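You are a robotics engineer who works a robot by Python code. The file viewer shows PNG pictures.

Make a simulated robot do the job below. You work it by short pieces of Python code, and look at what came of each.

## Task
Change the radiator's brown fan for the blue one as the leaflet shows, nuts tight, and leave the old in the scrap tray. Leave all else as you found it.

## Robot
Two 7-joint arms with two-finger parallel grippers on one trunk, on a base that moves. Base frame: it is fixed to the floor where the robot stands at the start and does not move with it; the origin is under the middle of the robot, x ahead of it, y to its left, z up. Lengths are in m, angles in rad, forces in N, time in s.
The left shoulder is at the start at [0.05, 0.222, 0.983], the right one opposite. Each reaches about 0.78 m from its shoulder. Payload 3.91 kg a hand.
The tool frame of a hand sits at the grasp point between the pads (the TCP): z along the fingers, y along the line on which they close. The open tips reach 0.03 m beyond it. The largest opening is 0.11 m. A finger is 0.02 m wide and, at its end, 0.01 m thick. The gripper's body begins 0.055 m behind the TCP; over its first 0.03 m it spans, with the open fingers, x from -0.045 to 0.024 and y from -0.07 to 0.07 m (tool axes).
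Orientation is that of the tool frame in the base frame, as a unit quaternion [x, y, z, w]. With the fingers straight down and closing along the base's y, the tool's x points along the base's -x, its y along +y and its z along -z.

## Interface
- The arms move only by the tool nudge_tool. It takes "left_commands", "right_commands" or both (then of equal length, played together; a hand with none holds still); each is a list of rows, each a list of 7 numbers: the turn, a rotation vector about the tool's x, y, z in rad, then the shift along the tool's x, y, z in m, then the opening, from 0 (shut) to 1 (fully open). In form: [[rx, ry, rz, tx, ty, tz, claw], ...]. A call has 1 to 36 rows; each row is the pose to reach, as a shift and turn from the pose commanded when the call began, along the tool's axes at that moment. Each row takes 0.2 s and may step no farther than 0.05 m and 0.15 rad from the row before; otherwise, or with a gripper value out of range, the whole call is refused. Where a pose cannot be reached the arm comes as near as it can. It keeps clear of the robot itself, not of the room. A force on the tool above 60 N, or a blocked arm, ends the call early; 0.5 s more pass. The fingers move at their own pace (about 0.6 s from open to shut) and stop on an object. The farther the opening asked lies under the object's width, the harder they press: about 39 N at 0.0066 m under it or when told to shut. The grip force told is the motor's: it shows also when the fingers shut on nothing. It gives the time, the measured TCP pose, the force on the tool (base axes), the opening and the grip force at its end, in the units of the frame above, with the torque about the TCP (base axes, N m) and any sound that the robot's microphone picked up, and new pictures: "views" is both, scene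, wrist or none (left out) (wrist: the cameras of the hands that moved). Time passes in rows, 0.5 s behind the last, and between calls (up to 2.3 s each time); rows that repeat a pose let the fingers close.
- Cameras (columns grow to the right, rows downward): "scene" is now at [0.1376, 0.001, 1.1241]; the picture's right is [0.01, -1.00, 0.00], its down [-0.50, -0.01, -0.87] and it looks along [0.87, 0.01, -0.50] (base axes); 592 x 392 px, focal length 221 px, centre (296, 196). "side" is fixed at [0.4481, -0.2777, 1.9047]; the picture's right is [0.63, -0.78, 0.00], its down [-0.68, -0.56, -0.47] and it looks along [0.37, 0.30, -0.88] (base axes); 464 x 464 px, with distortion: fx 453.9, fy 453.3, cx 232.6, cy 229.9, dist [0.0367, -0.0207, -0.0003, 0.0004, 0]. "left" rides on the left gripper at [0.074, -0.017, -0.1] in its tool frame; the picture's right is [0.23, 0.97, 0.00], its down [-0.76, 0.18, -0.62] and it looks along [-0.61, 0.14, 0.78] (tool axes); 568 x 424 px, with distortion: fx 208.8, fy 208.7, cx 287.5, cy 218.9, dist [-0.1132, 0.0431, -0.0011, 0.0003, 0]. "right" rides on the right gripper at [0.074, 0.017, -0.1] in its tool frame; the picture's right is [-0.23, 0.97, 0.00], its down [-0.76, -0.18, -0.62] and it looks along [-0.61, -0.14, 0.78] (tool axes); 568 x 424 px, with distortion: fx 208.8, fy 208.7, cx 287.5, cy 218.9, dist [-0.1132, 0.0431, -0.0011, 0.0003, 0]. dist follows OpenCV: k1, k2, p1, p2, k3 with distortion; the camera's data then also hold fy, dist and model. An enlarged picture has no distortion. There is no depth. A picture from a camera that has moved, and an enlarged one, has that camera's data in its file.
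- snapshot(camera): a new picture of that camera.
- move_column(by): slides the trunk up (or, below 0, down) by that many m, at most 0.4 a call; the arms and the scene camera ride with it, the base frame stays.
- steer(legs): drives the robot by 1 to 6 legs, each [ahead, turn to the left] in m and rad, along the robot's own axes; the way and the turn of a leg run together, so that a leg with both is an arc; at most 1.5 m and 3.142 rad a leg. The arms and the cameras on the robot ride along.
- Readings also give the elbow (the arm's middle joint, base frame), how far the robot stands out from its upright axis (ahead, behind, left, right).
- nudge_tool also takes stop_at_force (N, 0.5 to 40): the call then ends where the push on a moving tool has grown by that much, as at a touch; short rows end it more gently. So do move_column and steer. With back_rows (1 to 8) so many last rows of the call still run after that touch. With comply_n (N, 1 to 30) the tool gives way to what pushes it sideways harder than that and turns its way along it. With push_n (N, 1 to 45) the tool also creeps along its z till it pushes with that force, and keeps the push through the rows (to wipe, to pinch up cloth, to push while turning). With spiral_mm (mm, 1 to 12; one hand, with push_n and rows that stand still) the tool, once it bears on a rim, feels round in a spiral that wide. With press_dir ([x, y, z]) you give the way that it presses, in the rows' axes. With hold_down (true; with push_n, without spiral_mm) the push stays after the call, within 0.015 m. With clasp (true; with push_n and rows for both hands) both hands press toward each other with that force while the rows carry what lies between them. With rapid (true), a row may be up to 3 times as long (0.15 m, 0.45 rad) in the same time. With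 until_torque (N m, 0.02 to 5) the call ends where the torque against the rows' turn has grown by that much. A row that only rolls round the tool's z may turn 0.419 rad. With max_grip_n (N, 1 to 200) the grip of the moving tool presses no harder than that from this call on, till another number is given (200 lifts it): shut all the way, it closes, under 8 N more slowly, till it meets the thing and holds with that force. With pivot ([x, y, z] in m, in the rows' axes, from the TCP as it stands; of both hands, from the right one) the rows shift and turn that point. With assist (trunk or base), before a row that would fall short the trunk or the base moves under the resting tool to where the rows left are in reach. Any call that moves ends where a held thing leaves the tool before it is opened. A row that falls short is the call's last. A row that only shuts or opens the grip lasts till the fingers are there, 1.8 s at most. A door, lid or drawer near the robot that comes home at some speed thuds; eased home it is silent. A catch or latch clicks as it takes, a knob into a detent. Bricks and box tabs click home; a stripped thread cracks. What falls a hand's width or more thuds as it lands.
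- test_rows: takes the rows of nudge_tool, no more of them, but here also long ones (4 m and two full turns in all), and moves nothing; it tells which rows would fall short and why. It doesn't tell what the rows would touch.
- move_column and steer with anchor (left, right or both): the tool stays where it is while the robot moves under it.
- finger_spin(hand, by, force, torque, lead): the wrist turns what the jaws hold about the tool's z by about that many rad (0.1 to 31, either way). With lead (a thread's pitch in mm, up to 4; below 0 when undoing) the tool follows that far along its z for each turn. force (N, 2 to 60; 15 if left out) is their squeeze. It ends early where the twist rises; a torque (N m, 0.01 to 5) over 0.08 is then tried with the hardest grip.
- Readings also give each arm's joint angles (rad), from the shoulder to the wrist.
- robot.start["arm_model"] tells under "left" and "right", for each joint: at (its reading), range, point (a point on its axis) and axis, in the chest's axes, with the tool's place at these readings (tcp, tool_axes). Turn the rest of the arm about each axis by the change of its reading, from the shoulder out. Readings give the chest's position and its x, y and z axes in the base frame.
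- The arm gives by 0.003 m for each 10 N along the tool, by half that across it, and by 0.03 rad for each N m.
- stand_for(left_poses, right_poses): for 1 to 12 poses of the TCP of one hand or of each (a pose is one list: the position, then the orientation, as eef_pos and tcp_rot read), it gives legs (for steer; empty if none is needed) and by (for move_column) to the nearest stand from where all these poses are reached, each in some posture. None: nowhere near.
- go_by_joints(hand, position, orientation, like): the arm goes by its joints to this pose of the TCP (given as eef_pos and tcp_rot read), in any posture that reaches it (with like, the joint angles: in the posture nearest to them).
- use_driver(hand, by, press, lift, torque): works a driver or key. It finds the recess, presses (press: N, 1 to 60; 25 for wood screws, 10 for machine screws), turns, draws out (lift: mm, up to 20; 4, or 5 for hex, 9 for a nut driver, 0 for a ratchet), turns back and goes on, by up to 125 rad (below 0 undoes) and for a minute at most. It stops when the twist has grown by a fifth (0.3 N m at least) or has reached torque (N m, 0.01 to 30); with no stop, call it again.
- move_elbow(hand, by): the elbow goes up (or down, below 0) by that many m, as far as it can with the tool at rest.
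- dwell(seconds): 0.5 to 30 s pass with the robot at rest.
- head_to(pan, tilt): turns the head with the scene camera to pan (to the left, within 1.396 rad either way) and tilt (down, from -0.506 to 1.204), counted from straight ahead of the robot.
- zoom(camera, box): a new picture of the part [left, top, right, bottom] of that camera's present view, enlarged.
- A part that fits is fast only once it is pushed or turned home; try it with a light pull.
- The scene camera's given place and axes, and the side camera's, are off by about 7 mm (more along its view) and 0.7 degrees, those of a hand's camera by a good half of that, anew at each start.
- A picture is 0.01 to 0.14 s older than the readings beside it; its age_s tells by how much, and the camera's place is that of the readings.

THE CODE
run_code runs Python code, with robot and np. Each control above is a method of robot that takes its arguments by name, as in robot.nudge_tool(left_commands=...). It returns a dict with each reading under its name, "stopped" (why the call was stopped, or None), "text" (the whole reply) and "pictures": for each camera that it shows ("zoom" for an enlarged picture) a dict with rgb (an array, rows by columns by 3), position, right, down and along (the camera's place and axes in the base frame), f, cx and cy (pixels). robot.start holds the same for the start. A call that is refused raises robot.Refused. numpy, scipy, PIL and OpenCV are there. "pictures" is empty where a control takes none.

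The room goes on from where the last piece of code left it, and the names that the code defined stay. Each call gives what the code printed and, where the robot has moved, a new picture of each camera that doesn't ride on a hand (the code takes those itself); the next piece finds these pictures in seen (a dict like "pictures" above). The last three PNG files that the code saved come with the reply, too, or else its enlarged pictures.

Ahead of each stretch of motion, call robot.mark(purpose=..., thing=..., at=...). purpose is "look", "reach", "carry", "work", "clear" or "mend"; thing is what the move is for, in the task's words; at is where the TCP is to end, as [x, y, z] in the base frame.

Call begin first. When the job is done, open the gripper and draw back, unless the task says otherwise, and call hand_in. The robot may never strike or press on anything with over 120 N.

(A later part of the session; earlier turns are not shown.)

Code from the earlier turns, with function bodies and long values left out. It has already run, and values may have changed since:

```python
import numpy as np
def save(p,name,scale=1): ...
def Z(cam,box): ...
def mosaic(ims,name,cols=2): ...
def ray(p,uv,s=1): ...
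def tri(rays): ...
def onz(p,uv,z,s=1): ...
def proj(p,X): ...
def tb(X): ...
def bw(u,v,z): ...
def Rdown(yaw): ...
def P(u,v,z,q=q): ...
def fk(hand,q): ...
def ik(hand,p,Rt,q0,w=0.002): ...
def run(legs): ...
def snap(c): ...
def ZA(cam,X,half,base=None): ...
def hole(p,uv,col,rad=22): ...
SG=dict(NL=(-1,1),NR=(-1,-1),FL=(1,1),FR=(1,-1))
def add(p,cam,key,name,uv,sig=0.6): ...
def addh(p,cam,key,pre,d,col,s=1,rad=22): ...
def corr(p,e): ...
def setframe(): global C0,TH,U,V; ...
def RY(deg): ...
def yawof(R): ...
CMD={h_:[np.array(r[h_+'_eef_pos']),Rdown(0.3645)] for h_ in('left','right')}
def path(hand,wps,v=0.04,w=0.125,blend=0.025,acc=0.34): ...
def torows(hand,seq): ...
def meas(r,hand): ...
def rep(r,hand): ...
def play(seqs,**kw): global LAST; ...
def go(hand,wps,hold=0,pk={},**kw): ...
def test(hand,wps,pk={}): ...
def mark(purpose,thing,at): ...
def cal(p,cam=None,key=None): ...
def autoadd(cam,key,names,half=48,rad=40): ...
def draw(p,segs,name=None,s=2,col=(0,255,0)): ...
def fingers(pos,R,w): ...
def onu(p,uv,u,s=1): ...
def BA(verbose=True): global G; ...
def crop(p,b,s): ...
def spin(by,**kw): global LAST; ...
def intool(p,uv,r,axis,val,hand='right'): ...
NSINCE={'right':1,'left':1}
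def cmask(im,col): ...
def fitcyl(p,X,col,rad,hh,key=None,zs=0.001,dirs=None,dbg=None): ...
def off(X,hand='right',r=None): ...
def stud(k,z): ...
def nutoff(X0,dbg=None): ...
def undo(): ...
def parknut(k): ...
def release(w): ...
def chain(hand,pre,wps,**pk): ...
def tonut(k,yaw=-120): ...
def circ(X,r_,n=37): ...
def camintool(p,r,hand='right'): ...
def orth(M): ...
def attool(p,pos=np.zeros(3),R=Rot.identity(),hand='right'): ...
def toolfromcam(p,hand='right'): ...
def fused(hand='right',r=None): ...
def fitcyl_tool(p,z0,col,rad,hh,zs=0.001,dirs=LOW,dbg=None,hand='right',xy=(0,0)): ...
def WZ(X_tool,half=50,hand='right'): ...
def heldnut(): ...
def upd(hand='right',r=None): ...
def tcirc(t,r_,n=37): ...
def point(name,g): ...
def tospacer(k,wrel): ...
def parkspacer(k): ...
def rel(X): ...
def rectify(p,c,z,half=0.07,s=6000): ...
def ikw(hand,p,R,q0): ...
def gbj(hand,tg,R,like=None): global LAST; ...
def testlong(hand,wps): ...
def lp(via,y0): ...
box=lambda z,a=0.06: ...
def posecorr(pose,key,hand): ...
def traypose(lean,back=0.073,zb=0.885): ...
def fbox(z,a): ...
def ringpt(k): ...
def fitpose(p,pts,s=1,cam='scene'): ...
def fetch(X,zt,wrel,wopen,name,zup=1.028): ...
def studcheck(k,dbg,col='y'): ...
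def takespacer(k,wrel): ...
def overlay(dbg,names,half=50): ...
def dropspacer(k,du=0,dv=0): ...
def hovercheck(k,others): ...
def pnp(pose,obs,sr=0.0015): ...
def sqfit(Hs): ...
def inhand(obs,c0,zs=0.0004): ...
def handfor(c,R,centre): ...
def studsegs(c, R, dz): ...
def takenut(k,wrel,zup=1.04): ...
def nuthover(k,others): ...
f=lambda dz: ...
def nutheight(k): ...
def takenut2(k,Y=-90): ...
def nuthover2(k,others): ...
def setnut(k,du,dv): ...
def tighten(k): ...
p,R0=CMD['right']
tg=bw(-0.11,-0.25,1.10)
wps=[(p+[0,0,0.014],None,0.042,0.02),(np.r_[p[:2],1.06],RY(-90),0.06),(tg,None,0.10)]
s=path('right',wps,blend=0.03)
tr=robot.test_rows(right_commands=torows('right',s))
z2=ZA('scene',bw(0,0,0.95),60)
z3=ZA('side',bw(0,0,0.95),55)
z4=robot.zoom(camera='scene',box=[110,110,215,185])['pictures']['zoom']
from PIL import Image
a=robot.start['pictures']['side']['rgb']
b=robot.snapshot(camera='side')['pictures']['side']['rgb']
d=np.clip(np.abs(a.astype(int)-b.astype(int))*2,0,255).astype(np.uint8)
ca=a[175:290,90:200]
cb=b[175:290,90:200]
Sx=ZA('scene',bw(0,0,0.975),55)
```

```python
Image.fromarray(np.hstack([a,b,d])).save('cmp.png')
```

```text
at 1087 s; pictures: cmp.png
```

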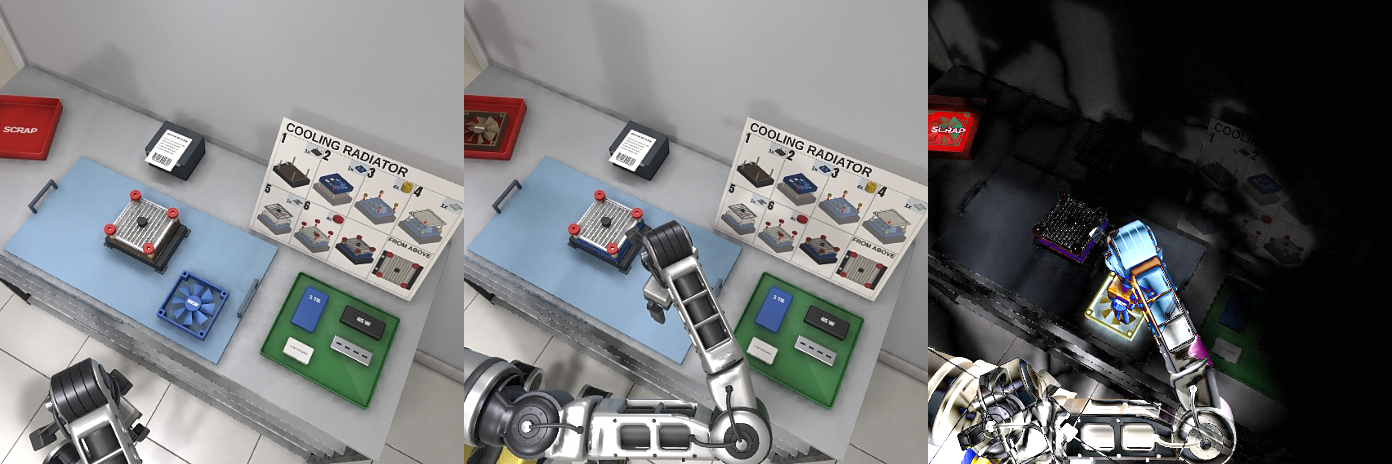

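Request:
hand_in()

```text
Handed in.
```

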